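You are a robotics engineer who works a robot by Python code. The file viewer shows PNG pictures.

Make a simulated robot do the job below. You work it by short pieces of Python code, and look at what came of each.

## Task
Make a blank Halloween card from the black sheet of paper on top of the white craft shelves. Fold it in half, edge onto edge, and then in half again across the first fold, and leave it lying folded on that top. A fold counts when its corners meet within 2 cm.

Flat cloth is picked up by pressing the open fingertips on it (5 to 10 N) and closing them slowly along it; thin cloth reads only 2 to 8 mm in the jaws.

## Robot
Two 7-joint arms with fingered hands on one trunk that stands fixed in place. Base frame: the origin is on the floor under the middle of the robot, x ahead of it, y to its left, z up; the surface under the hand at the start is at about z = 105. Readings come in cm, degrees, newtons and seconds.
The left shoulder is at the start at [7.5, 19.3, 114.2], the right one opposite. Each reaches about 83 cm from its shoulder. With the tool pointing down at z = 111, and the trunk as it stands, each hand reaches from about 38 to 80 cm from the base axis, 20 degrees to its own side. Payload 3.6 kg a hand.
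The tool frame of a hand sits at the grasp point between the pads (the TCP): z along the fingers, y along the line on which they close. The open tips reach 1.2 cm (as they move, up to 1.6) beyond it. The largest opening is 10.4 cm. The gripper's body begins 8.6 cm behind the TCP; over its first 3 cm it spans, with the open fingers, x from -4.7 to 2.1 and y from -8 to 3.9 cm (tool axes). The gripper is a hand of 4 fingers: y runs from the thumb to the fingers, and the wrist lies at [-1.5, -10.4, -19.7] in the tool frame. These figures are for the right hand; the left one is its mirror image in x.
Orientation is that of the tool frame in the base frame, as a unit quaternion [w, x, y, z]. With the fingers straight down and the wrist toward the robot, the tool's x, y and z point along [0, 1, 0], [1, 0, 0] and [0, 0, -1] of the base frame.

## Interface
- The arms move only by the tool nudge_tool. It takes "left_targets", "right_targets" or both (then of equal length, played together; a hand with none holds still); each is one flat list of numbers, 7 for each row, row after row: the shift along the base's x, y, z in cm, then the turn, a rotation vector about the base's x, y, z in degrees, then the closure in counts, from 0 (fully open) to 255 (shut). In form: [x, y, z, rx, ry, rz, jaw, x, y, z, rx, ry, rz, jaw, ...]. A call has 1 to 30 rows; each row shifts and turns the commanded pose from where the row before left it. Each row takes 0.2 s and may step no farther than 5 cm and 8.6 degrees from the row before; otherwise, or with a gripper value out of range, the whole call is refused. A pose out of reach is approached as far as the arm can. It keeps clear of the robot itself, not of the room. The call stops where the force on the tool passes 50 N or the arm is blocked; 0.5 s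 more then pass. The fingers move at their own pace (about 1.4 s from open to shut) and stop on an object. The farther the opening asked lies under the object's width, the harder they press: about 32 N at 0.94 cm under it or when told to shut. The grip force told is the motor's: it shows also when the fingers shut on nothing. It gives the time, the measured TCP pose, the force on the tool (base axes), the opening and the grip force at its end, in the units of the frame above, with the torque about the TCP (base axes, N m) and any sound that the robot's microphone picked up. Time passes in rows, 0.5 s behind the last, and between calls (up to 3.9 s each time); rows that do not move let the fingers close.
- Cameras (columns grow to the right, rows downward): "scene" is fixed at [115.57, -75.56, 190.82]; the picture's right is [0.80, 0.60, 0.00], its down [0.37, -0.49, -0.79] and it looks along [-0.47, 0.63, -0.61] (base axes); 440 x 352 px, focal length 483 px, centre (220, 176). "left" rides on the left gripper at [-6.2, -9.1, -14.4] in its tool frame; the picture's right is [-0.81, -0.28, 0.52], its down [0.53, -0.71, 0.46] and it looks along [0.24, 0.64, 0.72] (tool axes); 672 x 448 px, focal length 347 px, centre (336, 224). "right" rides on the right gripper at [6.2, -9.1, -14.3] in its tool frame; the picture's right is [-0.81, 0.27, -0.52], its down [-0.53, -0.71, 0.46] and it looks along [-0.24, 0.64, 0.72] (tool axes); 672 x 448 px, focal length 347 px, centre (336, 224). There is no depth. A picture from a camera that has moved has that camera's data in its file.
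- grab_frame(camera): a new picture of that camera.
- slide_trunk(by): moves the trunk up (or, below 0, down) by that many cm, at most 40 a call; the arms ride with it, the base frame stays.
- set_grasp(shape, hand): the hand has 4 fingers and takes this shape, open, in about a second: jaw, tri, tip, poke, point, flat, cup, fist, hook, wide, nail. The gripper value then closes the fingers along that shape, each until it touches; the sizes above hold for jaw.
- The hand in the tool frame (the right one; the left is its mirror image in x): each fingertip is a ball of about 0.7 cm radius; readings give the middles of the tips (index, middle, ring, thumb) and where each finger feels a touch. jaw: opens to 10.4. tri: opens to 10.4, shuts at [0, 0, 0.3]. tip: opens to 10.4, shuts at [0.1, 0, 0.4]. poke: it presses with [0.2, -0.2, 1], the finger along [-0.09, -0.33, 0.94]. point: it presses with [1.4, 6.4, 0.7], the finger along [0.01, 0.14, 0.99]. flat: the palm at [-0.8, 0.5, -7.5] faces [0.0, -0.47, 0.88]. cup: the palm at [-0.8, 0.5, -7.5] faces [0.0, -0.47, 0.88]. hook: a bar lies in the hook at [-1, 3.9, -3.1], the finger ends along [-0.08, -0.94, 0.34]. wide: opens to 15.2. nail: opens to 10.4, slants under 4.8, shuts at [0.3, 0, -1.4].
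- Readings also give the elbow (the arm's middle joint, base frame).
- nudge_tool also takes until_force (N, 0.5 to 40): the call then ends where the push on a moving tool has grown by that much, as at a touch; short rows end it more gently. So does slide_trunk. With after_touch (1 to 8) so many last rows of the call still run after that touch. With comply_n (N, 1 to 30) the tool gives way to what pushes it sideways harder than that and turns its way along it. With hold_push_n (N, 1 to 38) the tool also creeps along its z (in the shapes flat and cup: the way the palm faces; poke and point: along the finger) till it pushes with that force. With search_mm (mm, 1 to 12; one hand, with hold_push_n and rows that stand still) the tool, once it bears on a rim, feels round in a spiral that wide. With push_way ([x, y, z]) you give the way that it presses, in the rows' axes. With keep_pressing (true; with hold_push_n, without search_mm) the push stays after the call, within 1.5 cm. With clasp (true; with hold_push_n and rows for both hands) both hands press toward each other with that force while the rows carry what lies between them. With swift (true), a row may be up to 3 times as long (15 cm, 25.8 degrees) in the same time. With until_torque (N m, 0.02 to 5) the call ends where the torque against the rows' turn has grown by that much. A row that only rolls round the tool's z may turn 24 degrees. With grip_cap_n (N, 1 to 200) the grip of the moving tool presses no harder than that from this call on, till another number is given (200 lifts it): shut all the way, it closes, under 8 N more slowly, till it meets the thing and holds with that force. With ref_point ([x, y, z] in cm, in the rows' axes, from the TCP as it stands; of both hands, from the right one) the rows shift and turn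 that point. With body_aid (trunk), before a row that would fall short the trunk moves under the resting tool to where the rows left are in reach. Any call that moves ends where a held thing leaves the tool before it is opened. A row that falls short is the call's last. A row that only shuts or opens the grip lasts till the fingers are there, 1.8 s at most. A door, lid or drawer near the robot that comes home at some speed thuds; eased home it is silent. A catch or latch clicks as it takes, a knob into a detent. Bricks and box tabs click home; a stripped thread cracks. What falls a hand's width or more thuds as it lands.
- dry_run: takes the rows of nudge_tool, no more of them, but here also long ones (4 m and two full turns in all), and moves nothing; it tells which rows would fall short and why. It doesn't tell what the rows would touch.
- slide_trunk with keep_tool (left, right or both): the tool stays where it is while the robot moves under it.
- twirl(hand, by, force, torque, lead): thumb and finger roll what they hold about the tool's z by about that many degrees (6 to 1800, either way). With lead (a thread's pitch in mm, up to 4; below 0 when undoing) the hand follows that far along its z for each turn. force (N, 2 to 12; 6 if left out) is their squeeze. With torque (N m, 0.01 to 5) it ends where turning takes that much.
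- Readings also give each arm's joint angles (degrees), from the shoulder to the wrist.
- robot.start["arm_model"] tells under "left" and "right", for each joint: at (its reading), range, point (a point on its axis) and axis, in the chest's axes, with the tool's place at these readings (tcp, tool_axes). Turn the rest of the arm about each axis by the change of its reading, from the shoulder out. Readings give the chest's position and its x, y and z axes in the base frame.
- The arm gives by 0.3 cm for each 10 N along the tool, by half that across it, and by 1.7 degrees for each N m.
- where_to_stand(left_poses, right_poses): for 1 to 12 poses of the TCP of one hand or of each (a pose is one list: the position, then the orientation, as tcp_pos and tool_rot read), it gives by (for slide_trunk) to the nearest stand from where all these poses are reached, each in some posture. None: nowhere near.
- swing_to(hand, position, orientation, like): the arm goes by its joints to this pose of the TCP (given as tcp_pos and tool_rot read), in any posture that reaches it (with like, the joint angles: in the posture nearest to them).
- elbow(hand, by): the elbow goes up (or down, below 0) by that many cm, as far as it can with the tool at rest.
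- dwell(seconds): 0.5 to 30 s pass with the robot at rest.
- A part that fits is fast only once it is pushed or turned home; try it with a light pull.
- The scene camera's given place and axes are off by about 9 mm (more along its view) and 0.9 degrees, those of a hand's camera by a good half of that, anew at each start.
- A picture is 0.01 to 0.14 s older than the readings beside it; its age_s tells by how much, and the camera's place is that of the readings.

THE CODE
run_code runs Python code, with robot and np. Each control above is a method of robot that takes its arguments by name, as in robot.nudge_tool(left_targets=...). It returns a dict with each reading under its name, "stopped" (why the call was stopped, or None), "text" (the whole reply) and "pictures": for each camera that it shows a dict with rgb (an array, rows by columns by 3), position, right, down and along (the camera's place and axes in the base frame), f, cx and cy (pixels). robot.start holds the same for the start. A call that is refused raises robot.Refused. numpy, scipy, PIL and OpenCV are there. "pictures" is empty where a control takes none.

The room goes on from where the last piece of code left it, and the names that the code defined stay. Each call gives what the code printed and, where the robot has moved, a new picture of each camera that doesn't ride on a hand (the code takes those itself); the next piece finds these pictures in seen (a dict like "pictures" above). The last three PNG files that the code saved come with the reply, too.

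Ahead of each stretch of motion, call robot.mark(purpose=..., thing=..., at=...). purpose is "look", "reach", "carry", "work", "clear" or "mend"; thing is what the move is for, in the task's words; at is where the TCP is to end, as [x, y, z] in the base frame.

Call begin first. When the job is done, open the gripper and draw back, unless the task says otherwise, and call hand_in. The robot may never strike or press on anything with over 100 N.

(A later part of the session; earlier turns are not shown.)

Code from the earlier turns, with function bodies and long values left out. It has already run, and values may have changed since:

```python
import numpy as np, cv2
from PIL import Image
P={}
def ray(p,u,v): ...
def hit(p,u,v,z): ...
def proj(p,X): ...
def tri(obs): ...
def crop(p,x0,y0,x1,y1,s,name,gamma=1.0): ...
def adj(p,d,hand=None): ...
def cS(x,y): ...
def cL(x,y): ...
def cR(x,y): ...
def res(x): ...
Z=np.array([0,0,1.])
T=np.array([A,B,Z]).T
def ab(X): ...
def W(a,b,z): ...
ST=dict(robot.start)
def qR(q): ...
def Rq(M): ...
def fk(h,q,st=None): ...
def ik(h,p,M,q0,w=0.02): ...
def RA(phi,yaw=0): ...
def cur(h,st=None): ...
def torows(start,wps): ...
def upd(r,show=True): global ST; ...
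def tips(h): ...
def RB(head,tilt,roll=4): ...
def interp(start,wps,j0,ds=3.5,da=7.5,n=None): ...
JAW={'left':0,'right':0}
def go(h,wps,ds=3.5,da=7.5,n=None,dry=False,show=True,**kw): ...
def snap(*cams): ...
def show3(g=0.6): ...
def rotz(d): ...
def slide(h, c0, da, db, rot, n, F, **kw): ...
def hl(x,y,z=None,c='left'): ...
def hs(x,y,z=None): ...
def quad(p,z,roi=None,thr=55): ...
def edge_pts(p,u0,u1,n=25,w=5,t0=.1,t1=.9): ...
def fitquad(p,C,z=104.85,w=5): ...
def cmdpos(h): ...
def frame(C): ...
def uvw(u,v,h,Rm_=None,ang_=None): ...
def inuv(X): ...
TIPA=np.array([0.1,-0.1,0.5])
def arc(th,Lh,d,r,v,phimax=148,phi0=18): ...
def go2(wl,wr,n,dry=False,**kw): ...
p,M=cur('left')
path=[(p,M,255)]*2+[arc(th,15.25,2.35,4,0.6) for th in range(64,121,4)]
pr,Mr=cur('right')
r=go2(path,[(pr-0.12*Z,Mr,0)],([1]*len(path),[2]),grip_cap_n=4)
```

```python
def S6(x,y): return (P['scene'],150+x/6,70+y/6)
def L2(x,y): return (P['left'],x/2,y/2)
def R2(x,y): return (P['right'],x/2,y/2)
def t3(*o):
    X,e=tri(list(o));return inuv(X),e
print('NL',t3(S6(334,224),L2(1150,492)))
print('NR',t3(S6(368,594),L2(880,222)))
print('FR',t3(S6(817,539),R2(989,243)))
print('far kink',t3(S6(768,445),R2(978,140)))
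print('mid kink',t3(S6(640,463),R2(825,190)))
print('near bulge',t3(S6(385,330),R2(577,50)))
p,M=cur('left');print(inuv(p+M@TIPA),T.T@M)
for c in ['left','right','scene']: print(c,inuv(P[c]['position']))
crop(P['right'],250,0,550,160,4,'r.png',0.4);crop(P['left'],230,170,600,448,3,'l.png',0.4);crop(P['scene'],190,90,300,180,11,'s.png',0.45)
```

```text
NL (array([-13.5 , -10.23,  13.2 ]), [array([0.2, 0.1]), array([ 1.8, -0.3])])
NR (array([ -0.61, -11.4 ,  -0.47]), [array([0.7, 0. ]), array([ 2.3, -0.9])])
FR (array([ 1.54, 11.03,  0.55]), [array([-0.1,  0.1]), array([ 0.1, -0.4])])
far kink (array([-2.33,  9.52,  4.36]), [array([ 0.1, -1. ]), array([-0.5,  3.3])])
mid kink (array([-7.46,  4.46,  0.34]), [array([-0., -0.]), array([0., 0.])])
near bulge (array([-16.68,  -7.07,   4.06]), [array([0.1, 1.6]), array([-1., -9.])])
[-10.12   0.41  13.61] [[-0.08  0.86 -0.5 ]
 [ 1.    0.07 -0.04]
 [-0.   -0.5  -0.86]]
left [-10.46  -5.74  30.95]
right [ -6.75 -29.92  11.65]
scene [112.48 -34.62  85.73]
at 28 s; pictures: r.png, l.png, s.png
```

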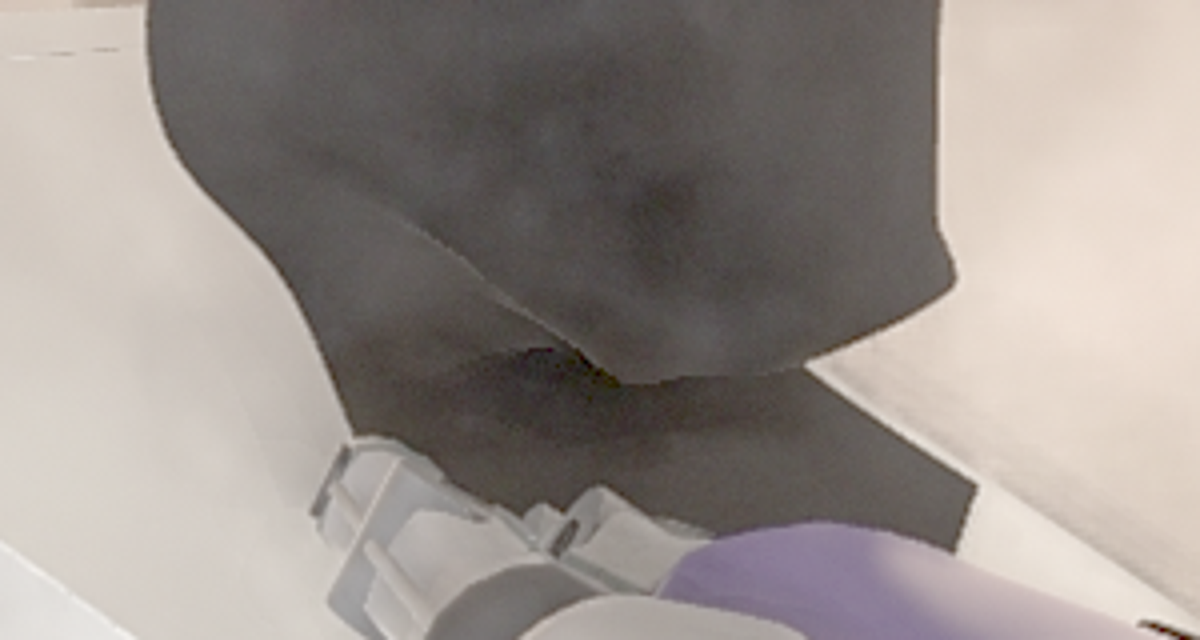

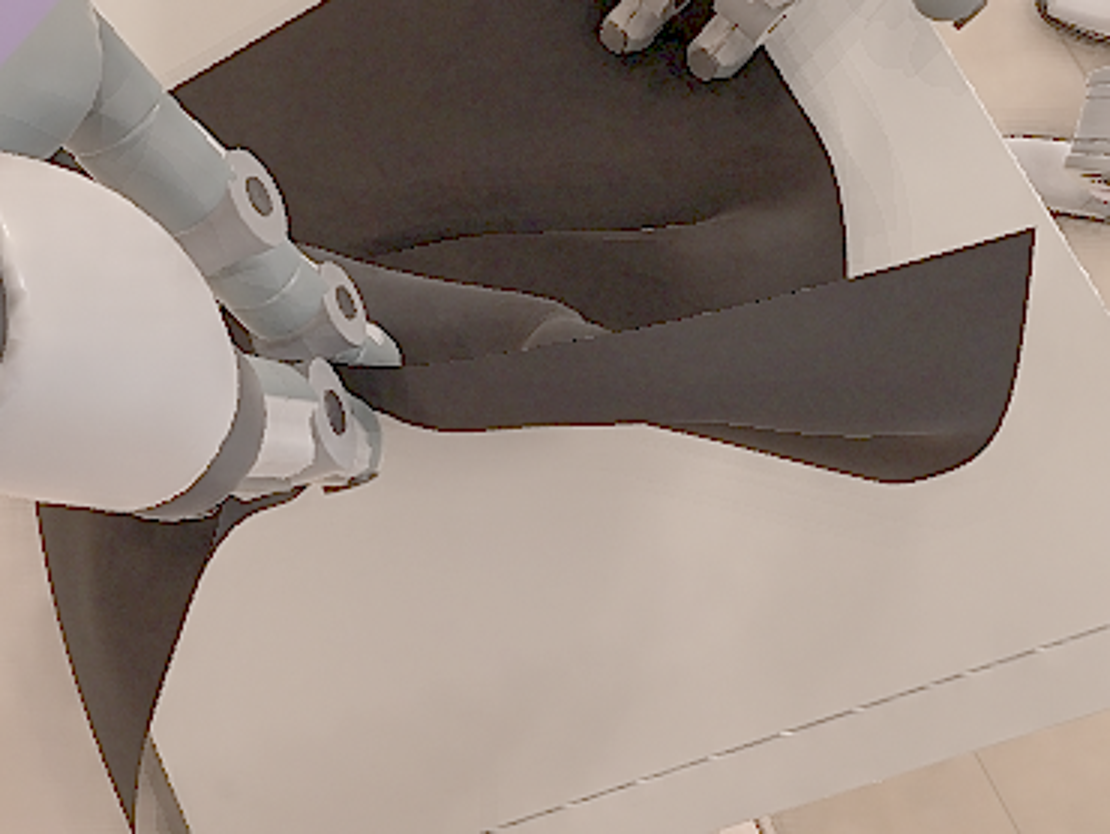

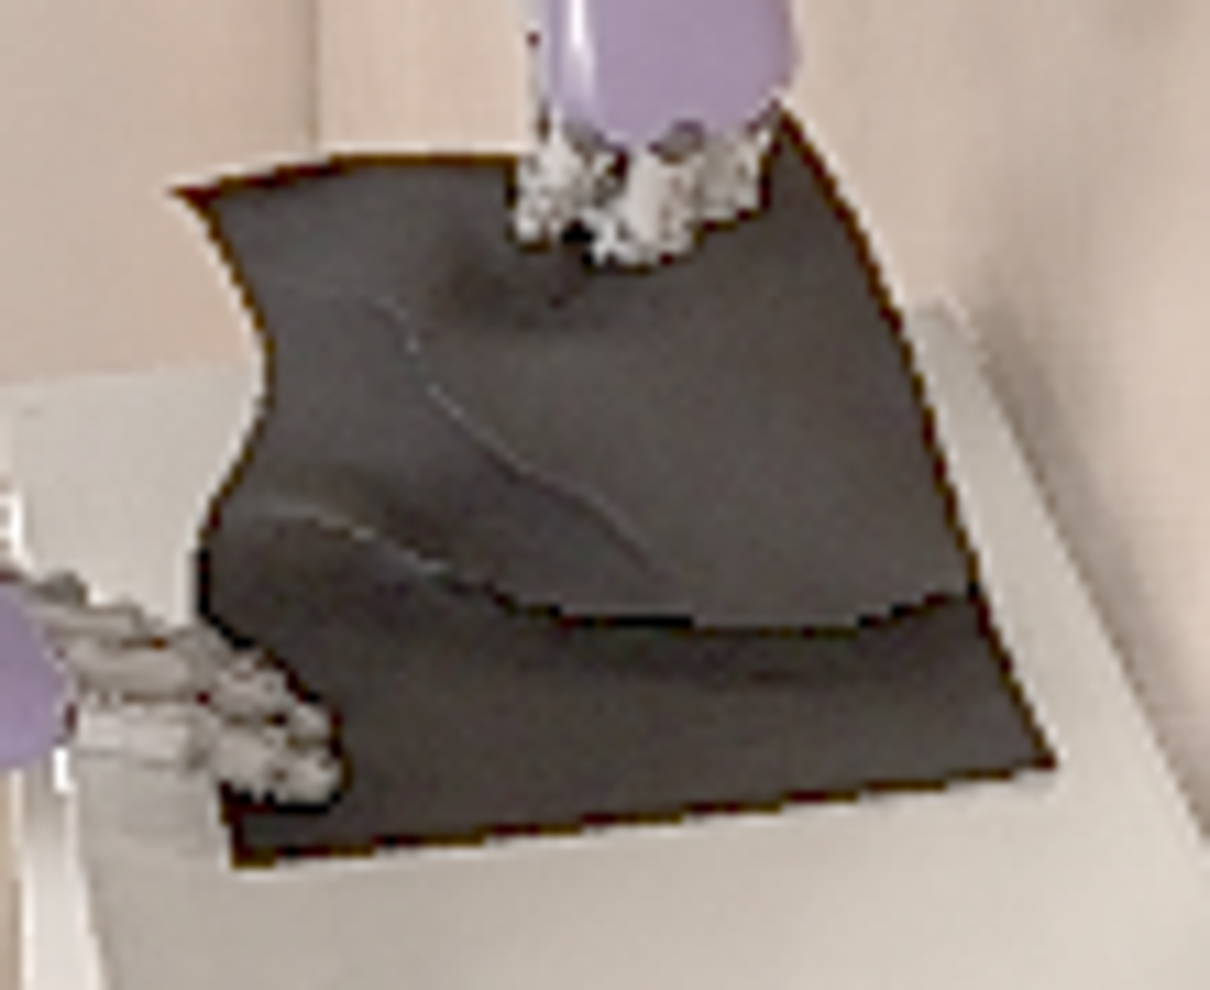

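```python
show3(0.5)
```

```text
at 28 s; pictures: s.png, l.png, r.png
```

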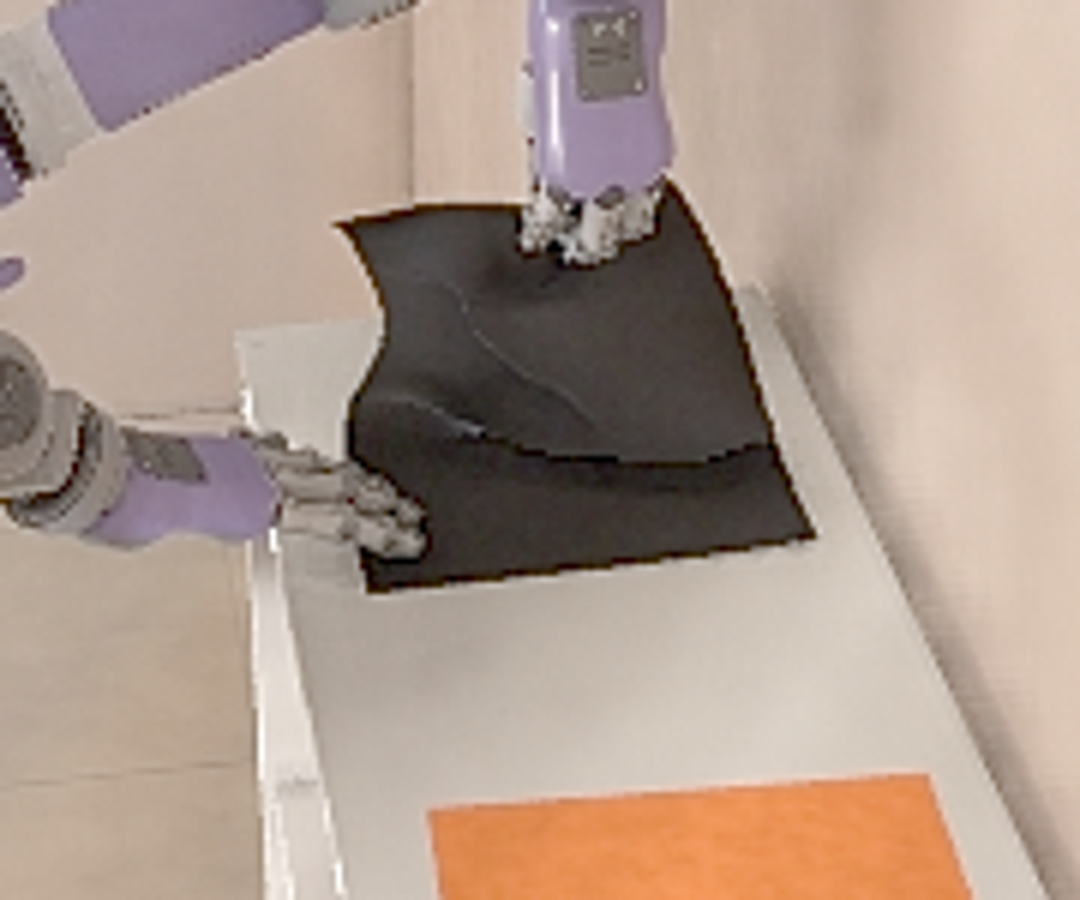

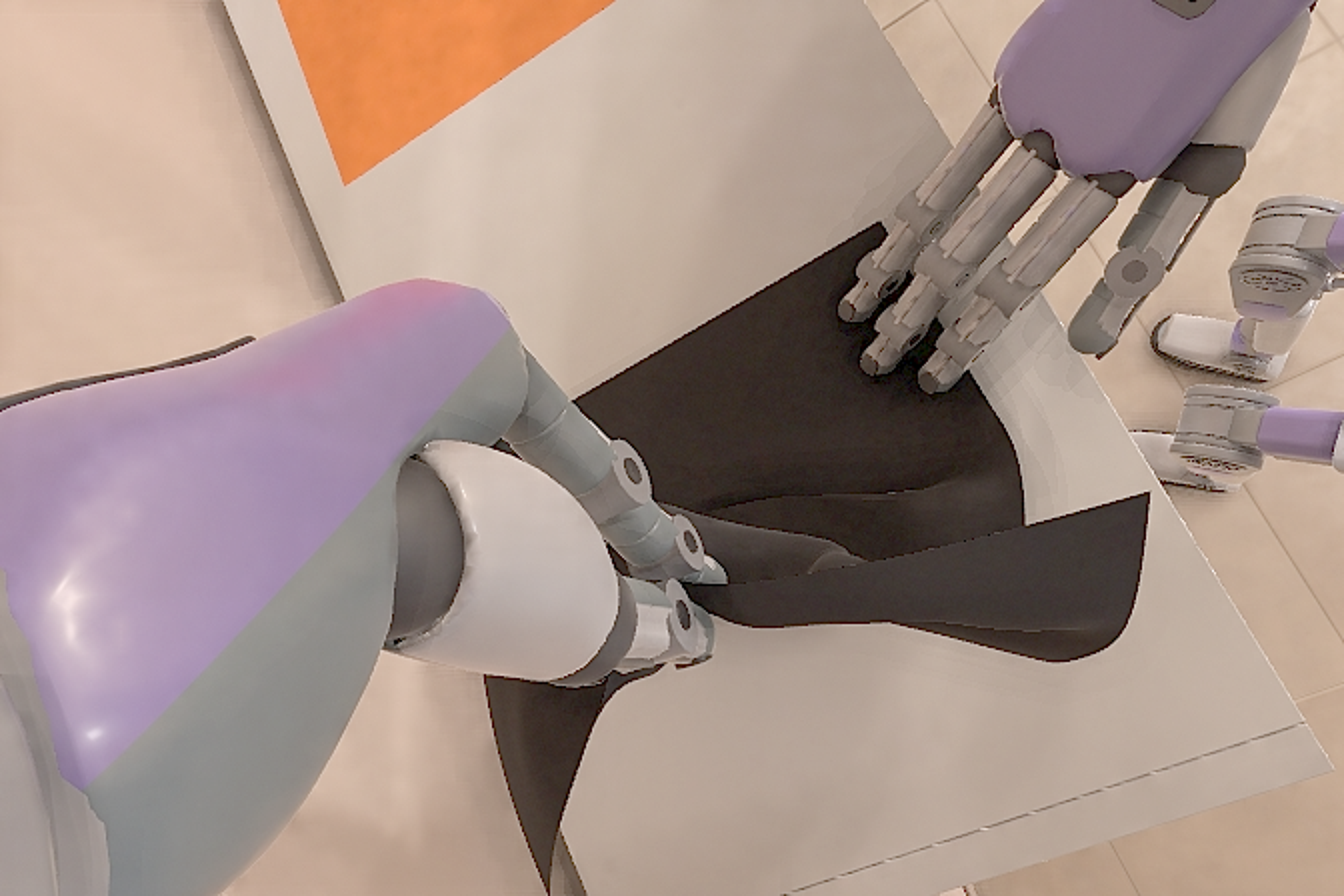

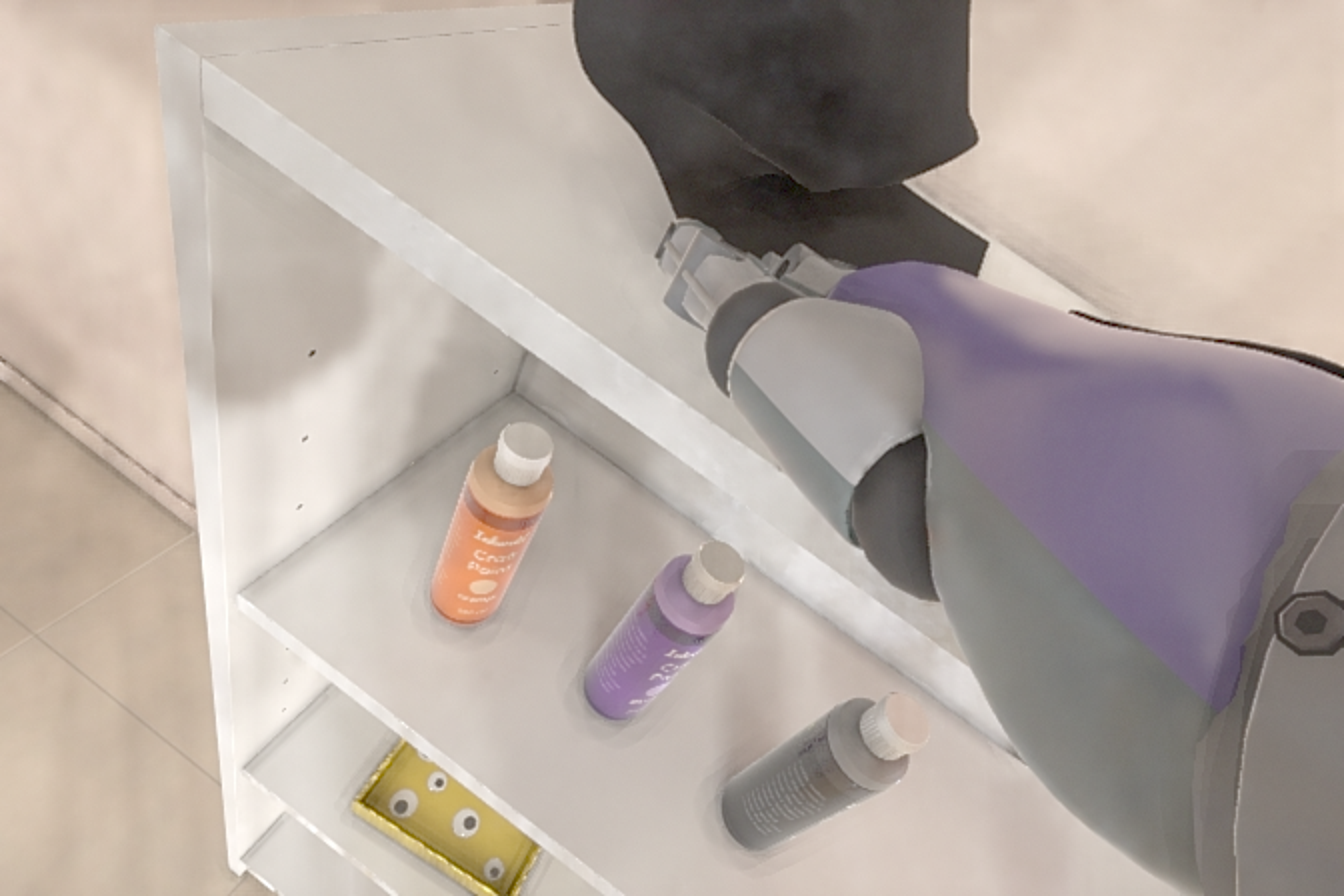

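```python
path=[arc(th,15.25,2.35,5,0.5) for th in range(116,59,-4)]
robot.mark(purpose='mend',thing='black sheet of paper',at=list(arc(8,15.25,2.35,4,0.5)[0]))
r=go('left',path,n=[1]*len(path))
print(ST['left_fingertips']);show3(0.5)
```

```text
t 31.5 stopped: None
left abz [ -2.15  52.76 116.89] F [-0.85 -0.14  0.5 ] gap 0.0 grip 4.3 q [149.6, 107.0, -77.6, 109.8, 127.9, -77.2, -27.4]
right abz [ 16.65  35.25 102.57] F [-0.57 -0.14  3.  ] gap 9.61 grip 0.0 q [116.5, 21.7, -74.1, 124.2, -109.6, 65.5, -131.2]
[[-0.69, 0.39, 0.44], [1.13, 0.2, 0.51], [2.7, -0.06, -0.05], [0.05, -0.59, 0.38]]
at 32 s; pictures: scene, s.png, l.png, r.png
```

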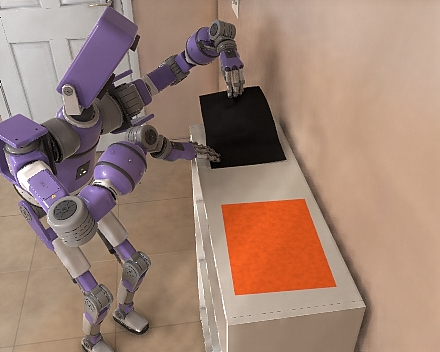

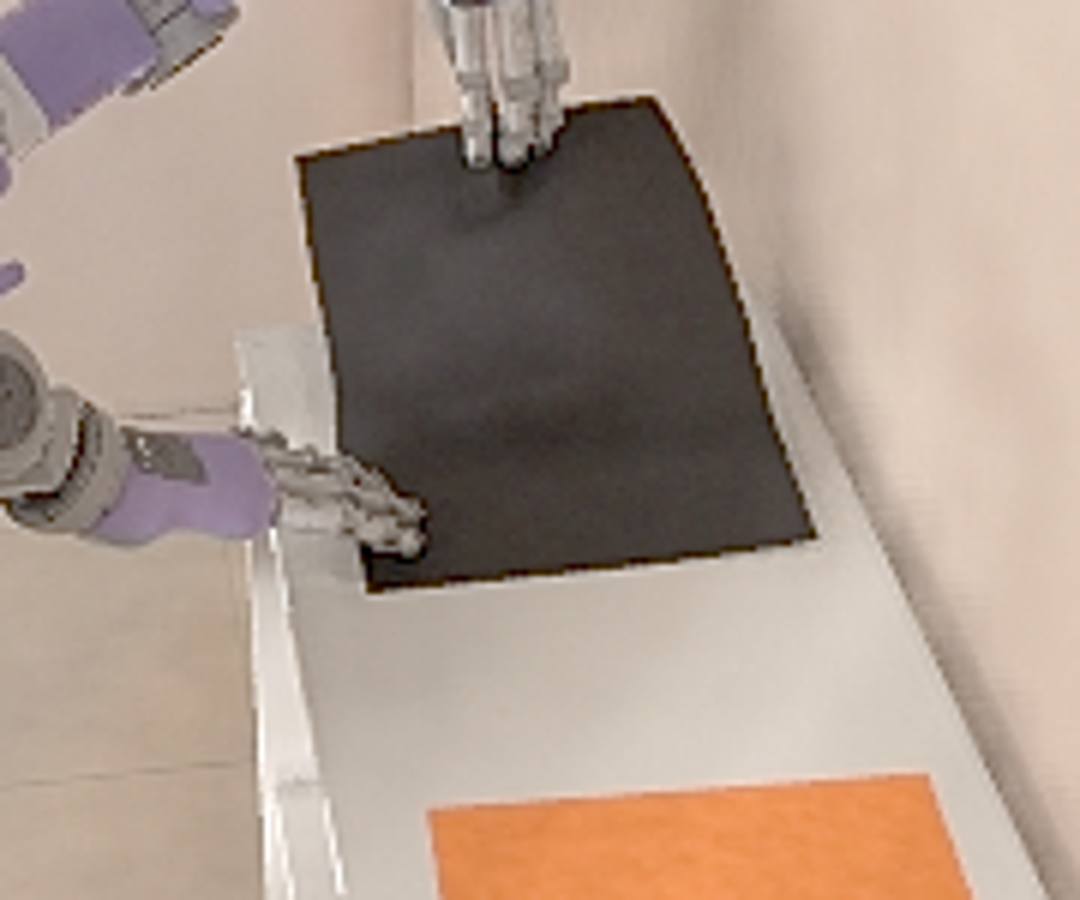

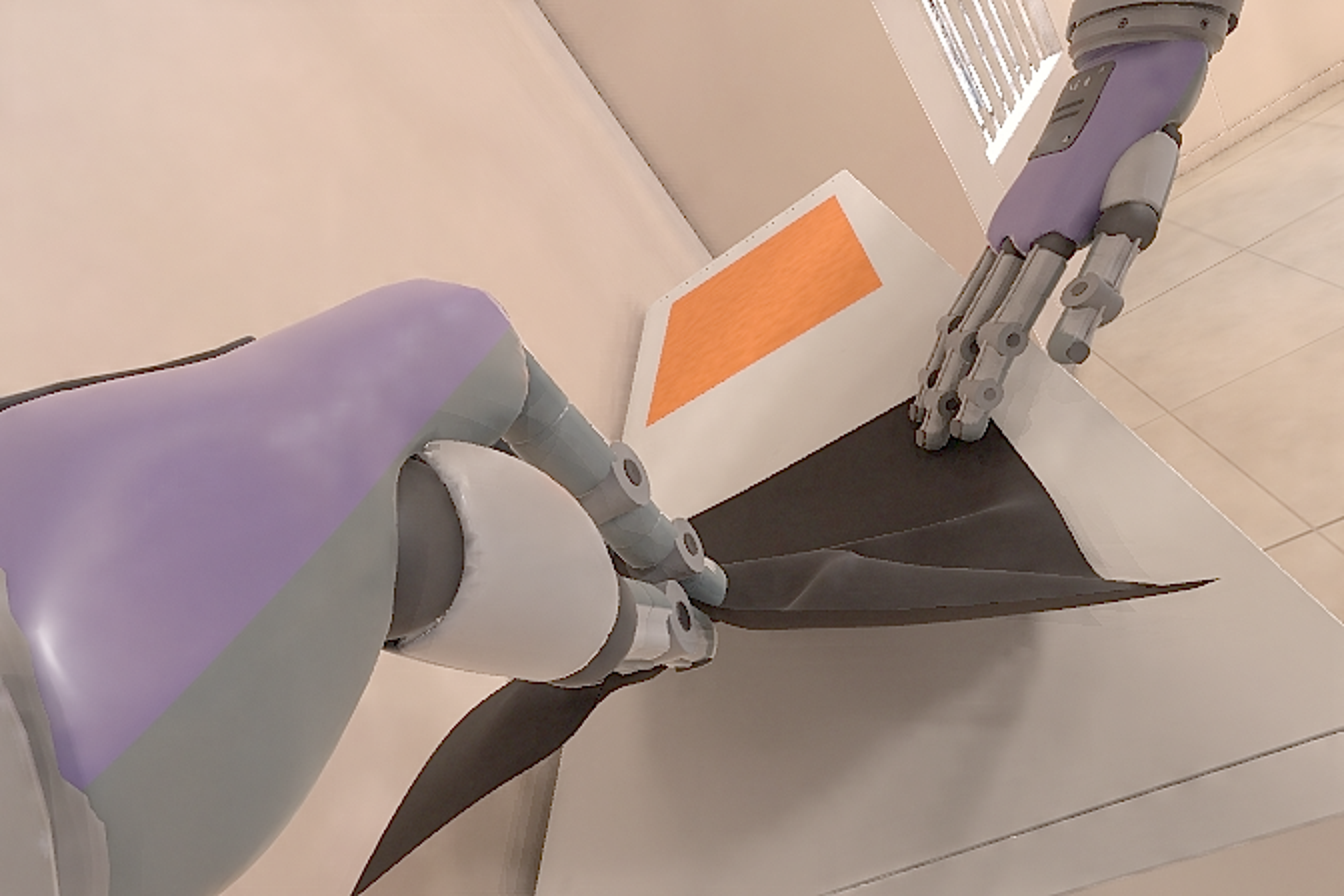

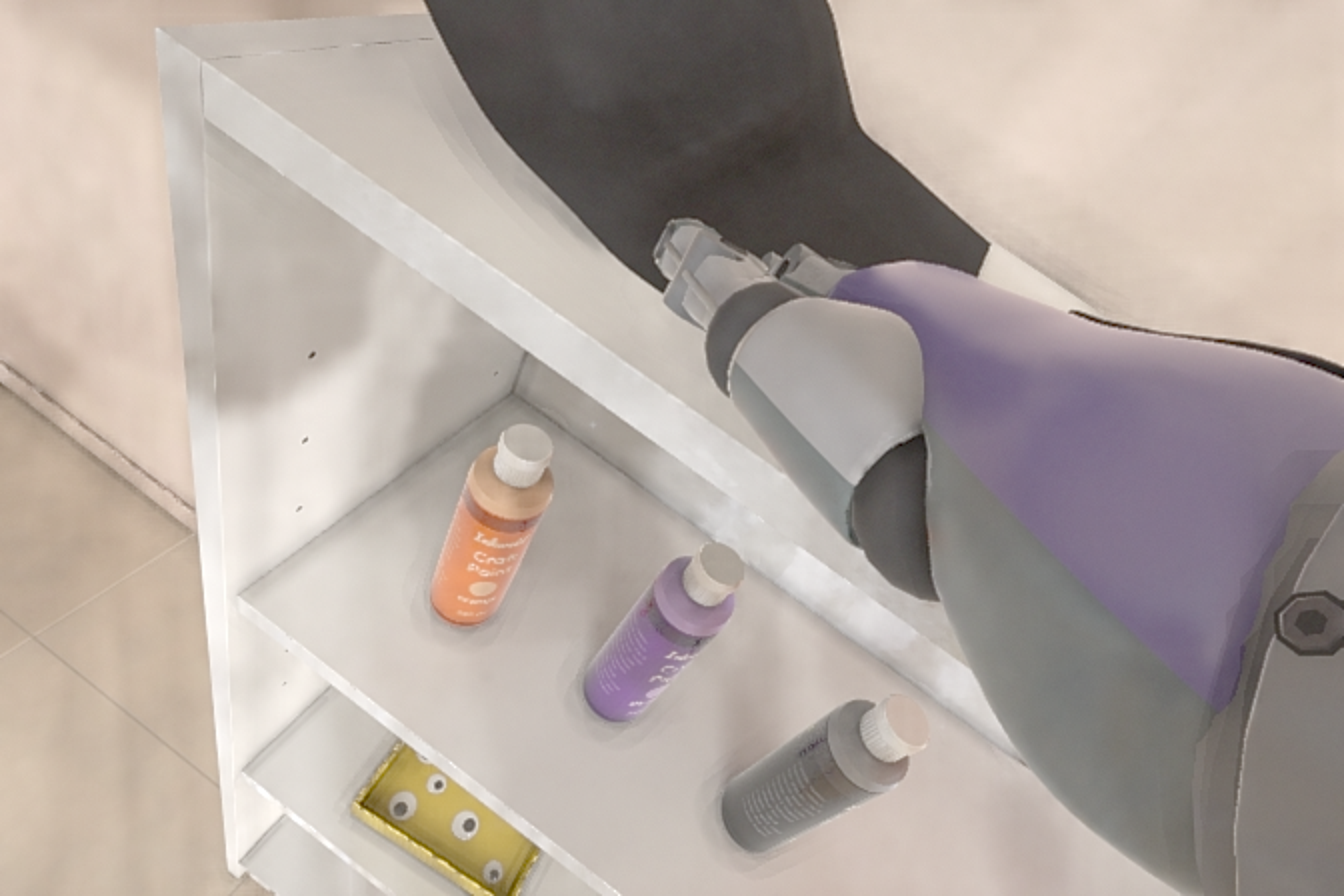

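```python
path=[arc(th,15.25,2.35,4,0.5) for th in range(55,4,-5)]
r=go('left',path,n=[1]*len(path))
p,M=cur('left')
r=go('left',[(p-0.5*Z,M,160),(W(-12.5,52.3,105.9),RA(23,3),140)],n=[3,3])
r=upd(robot.set_grasp(shape='tip',hand='left'));JAW['left']=0
print(ST['left_fingertips'],tips('left'));show3(0.5)
```

```text
t 34.4 stopped: None
left abz [ -8.27  52.11 106.35] F [ 1.84  0.42 -0.1 ] gap 0.0 grip 3.8 q [163.7, 139.8, -113.6, 105.5, 160.7, -69.3, -79.5]
right abz [ 16.55  35.25 102.58] F [-1.41 -0.14  2.9 ] gap 9.61 grip 0.0 q [116.2, 21.6, -74.4, 124.1, -109.7, 65.2, -131.5]
t 36.1 stopped: None
left abz [-12.52  52.34 105.96] F [-0.07  0.35 -0.3 ] gap 4.32 grip 0.1 q [161.0, 138.3, -110.5, 97.5, 163.3, -77.7, -80.5]
right abz [ 16.6   35.27 102.59] F [-0.49 -0.49  3.3 ] gap 9.61 grip 0.1 q [116.2, 21.7, -74.4, 124.2, -109.9, 65.3, -131.3]
t 37.1 stopped: None
left abz [-12.49  52.34 105.97] F [0.21 0.21 0.1 ] gap 9.84 grip 0.1 q [161.0, 138.3, -110.6, 97.5, 163.3, -77.6, -80.5]
right abz [ 16.53  35.31 102.6 ] F [-0.14  0.    3.3 ] gap 9.61 grip 0.0 q [116.2, 21.7, -74.4, 124.2, -110.0, 65.3, -131.2]
[[-0.18, 5.91, 0.24], [0.94, -0.41, -4.45], [2.52, -0.67, -5.29], [0.01, -5.94, 0.26]] [[ -9.93  52.31 111.31]
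 [-16.78  53.05 107.34]
 [-17.75  54.58 107.43]
 [-14.58  52.23 100.41]]
at 37 s; pictures: scene, s.png, l.png, r.png
```

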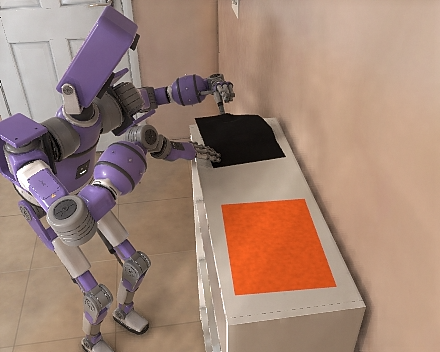

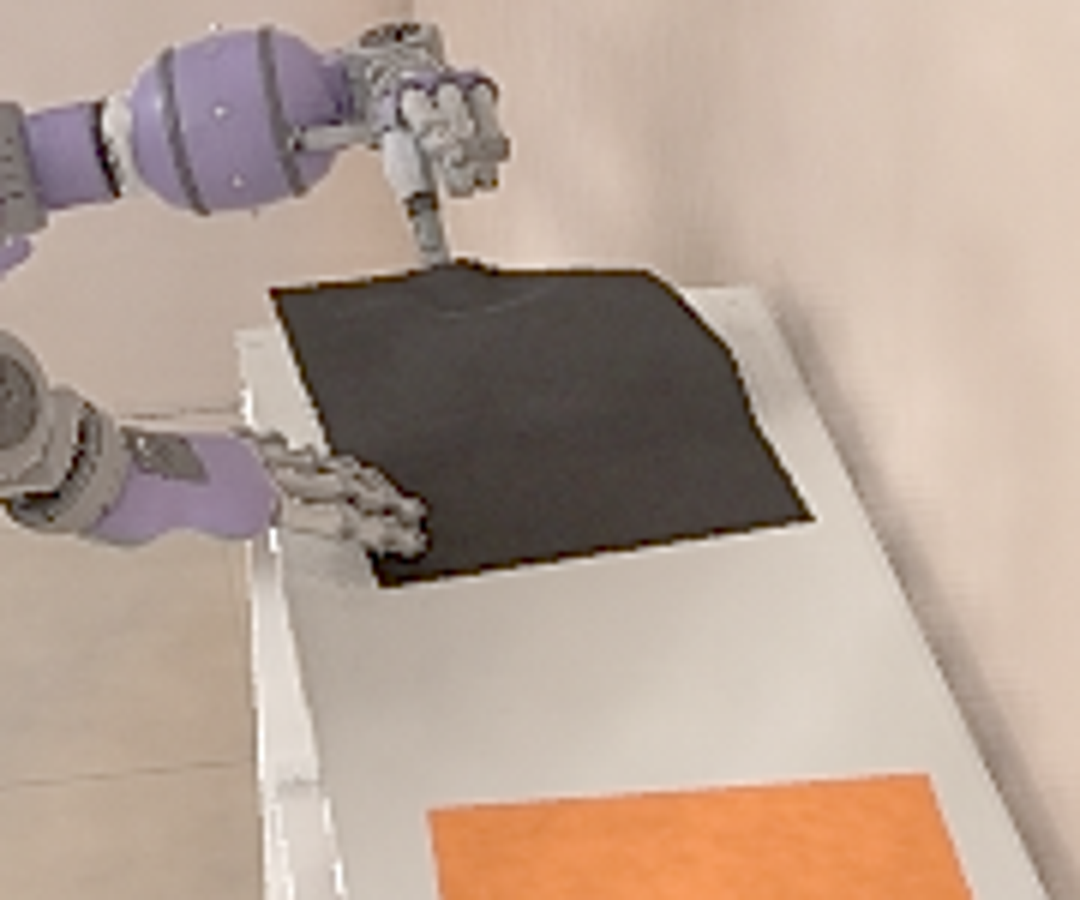

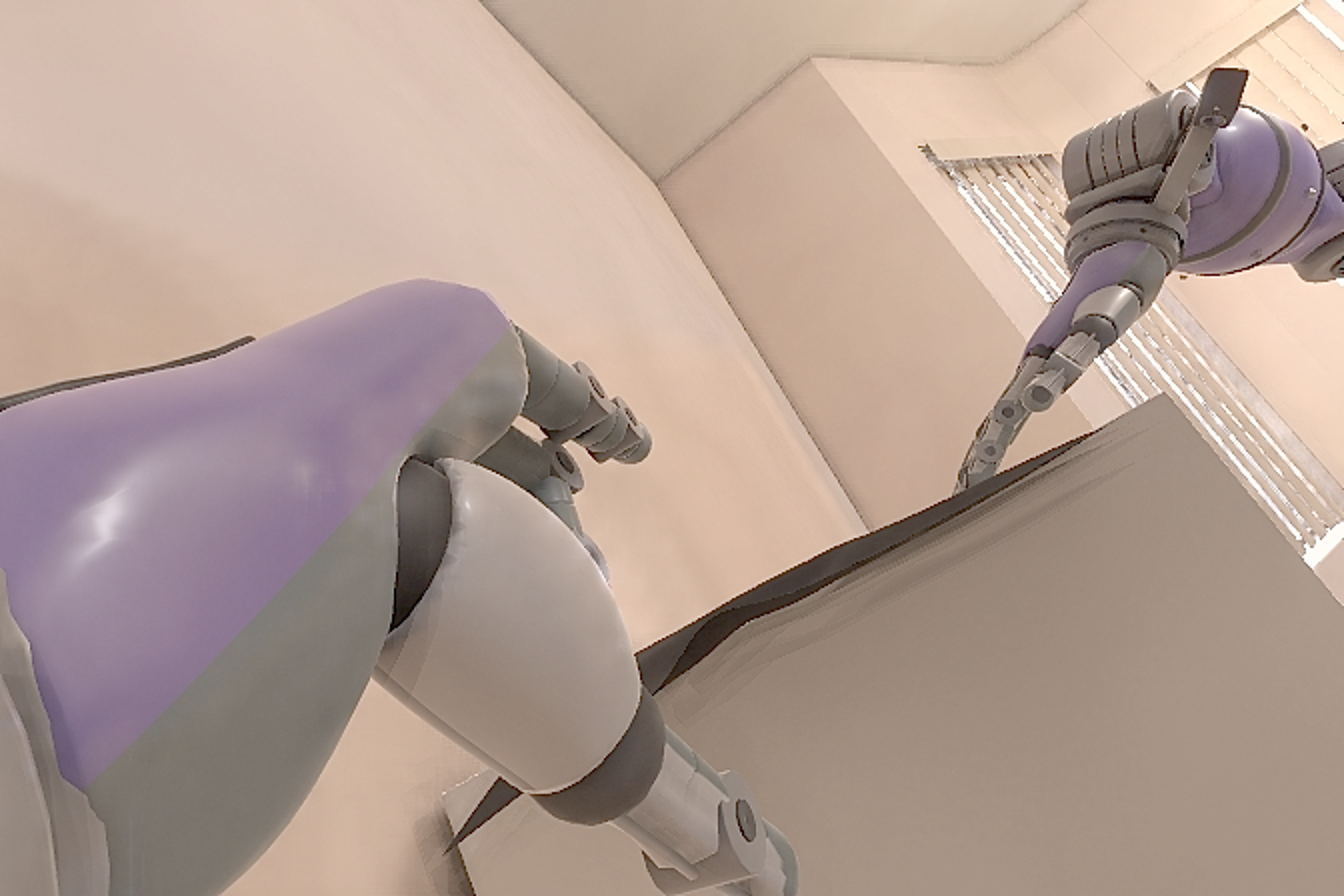

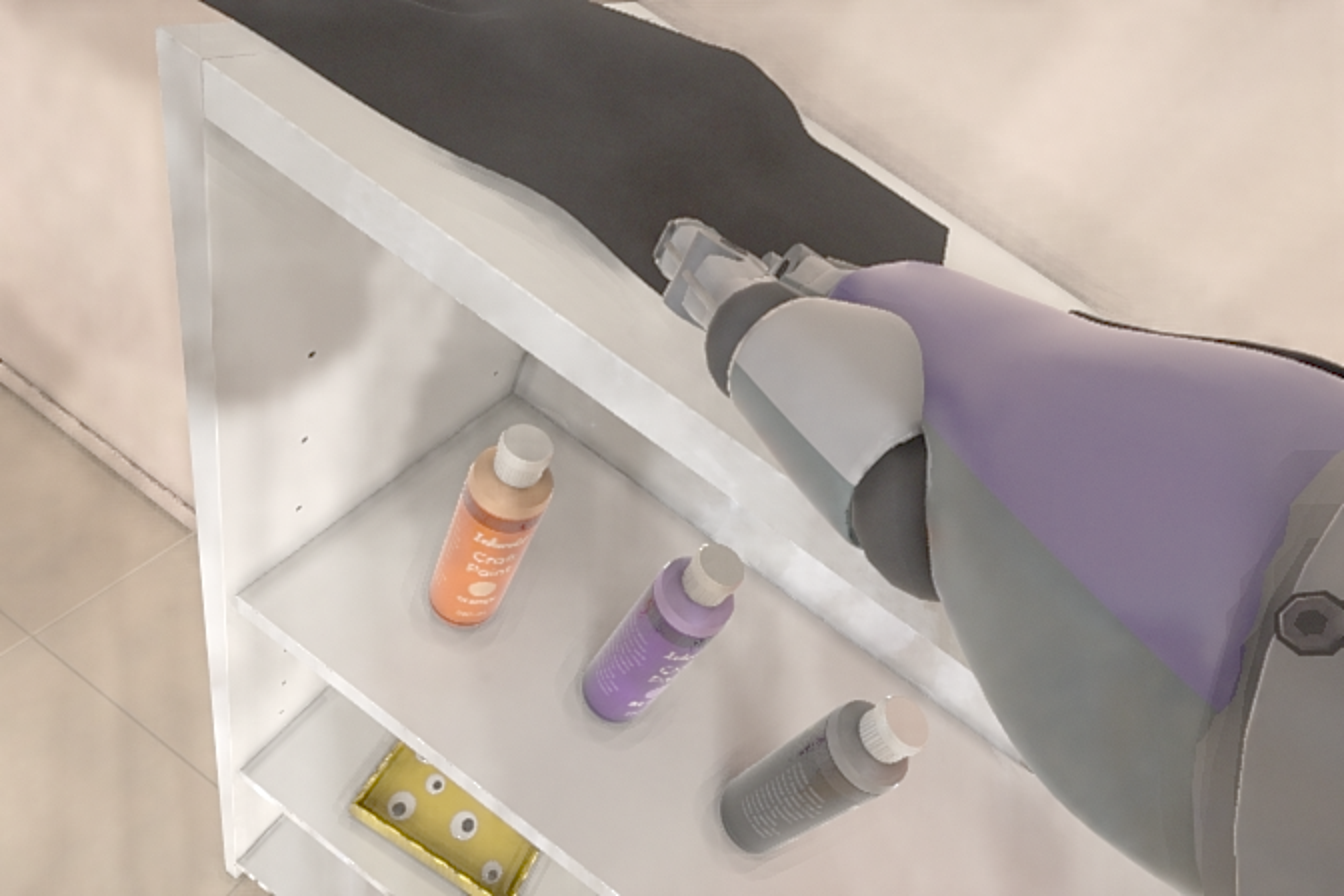

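```python
def t3(*o):
    X,e=tri(list(o));return ab(X),e
print('NL',t3(S6(270,290),L2(1095,432)))
print('FL',t3(S6(648,270),L2(444,856)))
print('bump',t3(S6(455,260),L2(735,605)))
print('far mountain',t3(S6(728,345),R2(742,55)))
print('far valley',t3(S6(752,420),R2(808,135)))
print('FR',t3(S6(817,520),R2(949,228)),hs(817,520),'NR',hs(380,589))
crop(P['left'],200,190,600,448,3,'l.png',0.4);crop(P['scene'],190,90,300,180,11,'s.png',0.45)
```

```text
NL (array([ -9.94,  41.48, 104.14]), [array([2. , 0.3]), array([ 13.6, -10.5])])
FL (array([-11.46,  63.46, 102.52]), [array([-0.1,  0.3]), array([-1.6, -0.9])])
bump (array([-11.01,  51.76, 104.62]), [array([-0.1,  0.1]), array([-0.9, -0.3])])
far mountain (array([  3.77,  64.52, 106.65]), [array([-0., -0.]), array([0. , 0.1])])
far valley (array([  9.09,  64.66, 105.16]), [array([-0. ,  0.1]), array([ 0. , -0.3])])
FR (array([ 18.47,  65.77, 105.01]), [array([-0.1,  0.2]), array([ 0.1, -0.5])]) [ 18.1  65.9 104.8] NR [ 20.42  42.99 104.8 ]
at 37 s; pictures: l.png, s.png
```

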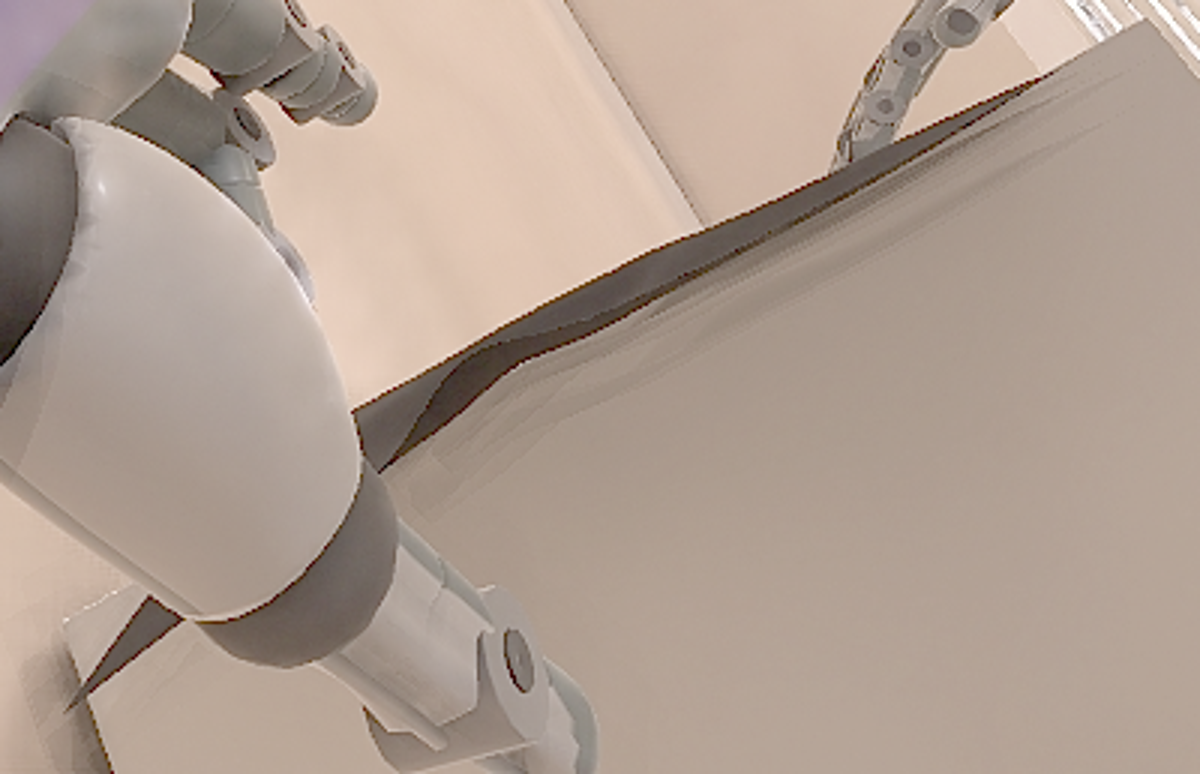

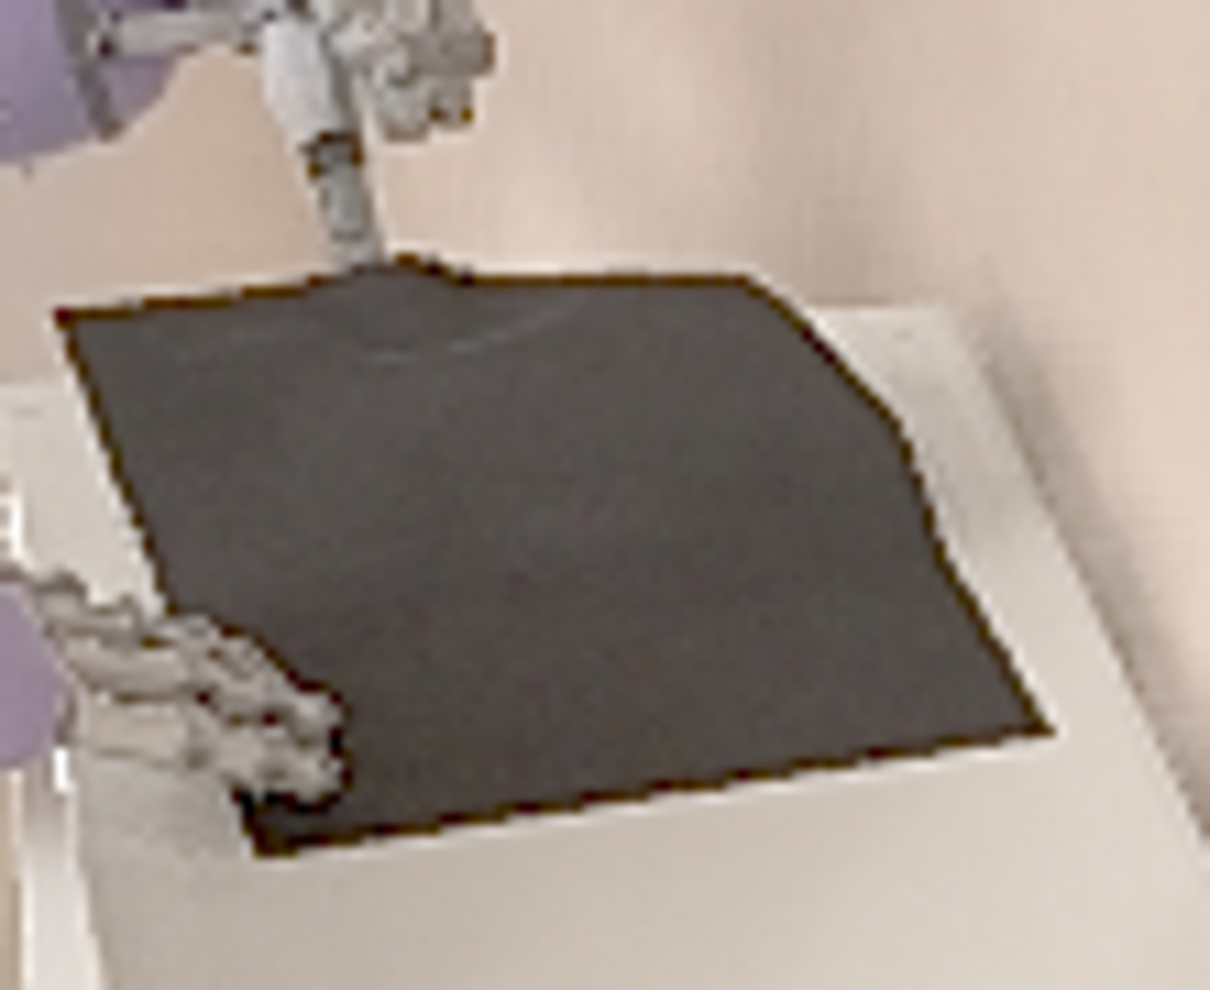

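```python
from scipy.optimize import minimize
def strip(Ltot,pin,u,h,phi,th0=None,Lb=6.5,N=28):
    ds=(Ltot-pin)/N
    def xy(t): return -pin-np.cumsum(np.cos(t))*ds,np.cumsum(np.sin(t))*ds
    def E(t):
        d=np.diff(np.r_[0,t,np.radians(phi)]);w=np.ones(N+1);w[0]=w[-1]=2
        return .5*(w*d*d).sum()/ds+xy(t)[1].sum()*ds/Lb**3
    cons=[{'type':'ineq','fun':lambda t:xy(t)[1]},{'type':'eq','fun':lambda t:[xy(t)[1][-1]-h]+([] if u is None else [xy(t)[0][-1]-u])}]
    s=minimize(E,np.linspace(0,np.radians(phi),N) if th0 is None else th0,constraints=cons,method='SLSQP',options=dict(maxiter=300))
    return s.x,xy(s.x),np.abs(np.diff(s.x)).max()/ds
im=np.full((500,900,3),255,np.uint8);t0=None
for u,h,phi in [(-26.5,7,40),(-22,13,70),(-16.5,15.5,100),(-11,15.5,130),(-6,13,148),(-3,9,148),(-2,5,148),(-2,1.6,148)]:
    t0,(xs,ys),k=strip(28.5,4,u,h,phi,t0);tf,(xf,yf),_=strip(28.5,4,None,h,phi,t0)
    print(u,h,phi,'rmin',round(1/k,1),'free u',round(xf[-1],1))
    cv2.polylines(im,[np.c_[800+np.r_[0,xs]*25,470-np.r_[0,ys]*25].astype(np.int32)],False,(0,0,0),1)
Image.fromarray(im).save('m.png')
```

```text
-26.5 7 40 rmin 16.6 free u -26.3
-22 13 70 rmin 12.0 free u -21.3
-16.5 15.5 100 rmin 7.8 free u -17.3
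-11 15.5 130 rmin 5.8 free u -14.7
-6 13 148 rmin 4.0 free u -15.2
-3 9 148 rmin 2.9 free u -19.0
-2 5 148 rmin 2.3 free u -23.1
-2 1.6 148 rmin 2.0 free u 9.5
at 37 s; pictures: m.png
```

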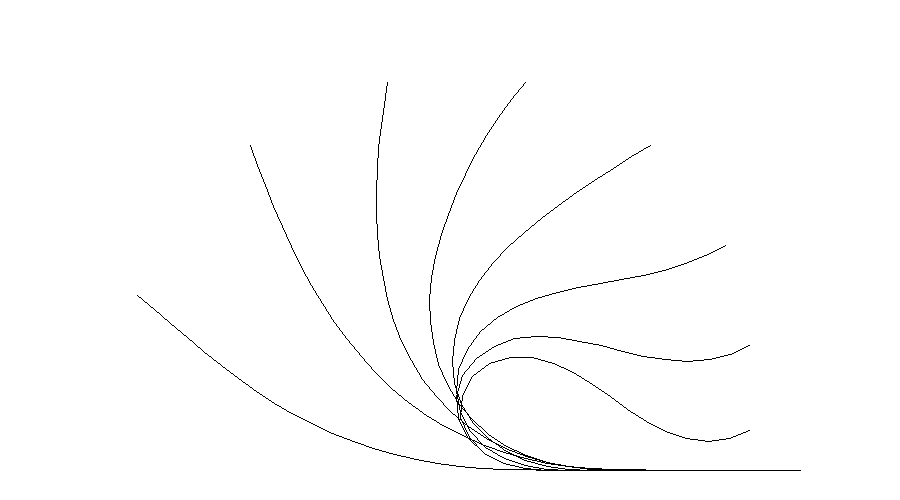

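```python
def intool(h,x,y,xp):
    p,M=cur(h);o,d=ray(P[h],x/2,y/2);o=M.T@(o-p);d=M.T@d;return o+d*(xp-o[0])/d[0]
print('mid joint',intool('left',563,465,0.3),'index pip',intool('left',592,383,-1.1),'index dip',intool('left',625,415,-1.0))
Rm,ang=np.array([19.3,54.45]),5.6
TIPA=np.array([0,0,0.4])
MA=RA(20,ang);pA=W(-8.9,51.75,105.5)-MA@TIPA
print(inuv(pA+MA@TIPA))
go('left',[(pA,MA,170)],n=[5],dry=True)
robot.mark(purpose='reach',thing='black sheet of paper',at=list(pA))
r=go('left',[(W(-12.3,51.8,105.6),RA(22,4),120),(pA,MA,170)],n=[3,4])
print(tips('left'))
r=go('left',[(*cur('left'),255)],n=[3],grip_cap_n=4)
print(ST['left_fingertips'],tips('left'));show3(0.5)
```

```text
mid joint [ 0.3   1.9  -3.37] index pip [-1.1   3.56 -3.51] index dip [-1.    3.64 -1.91]
[-28.33   0.06   0.5 ]
5 every row is in reach
left fingertips at the last pose, as now bent (base frame): [[31.8, 41.8, 110.9], [27.1, 46.7, 106.8], [27.5, 48.5, 106.8], [28.6, 44.4, 99.9]]
t 41.2 stopped: None
left abz [ -9.4   51.7  105.49] F [ 0.14 -0.28 -0.5 ] gap 3.57 grip 0.0 q [163.8, 142.4, -114.4, 104.4, 162.9, -70.9, -82.4]
right abz [ 16.52  35.31 102.6 ] F [ 0.07 -1.34  4.  ] gap 9.61 grip 0.1 q [116.2, 21.7, -74.4, 124.2, -109.9, 65.3, -131.3]
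[[ -8.17  51.75 107.62]
 [-14.14  52.19 106.76]
 [-15.07  53.7  106.69]
 [ -9.95  51.64 102.96]]
t 44.1 stopped: None
left abz [ -9.45  51.7  105.48] F [-0.14  0.14  0.3 ] gap 0.0 grip 3.9 q [163.5, 142.3, -114.3, 104.4, 162.8, -70.9, -82.2]
right abz [ 16.54  35.32 102.6 ] F [-0.78  0.64  2.6 ] gap 9.61 grip 0.1 q [116.2, 21.7, -74.4, 124.2, -110.0, 65.3, -131.2]
[[-0.24, 0.82, 0.57], [0.77, -0.33, -4.74], [2.53, -0.66, -5.54], [-0.01, -0.58, 0.46]] [[ -8.62  51.53 106.06]
 [-14.08  52.03 106.77]
 [-15.1   53.7  106.74]
 [ -9.22  51.71 104.78]]
at 44 s; pictures: scene, s.png, l.png, r.png
```

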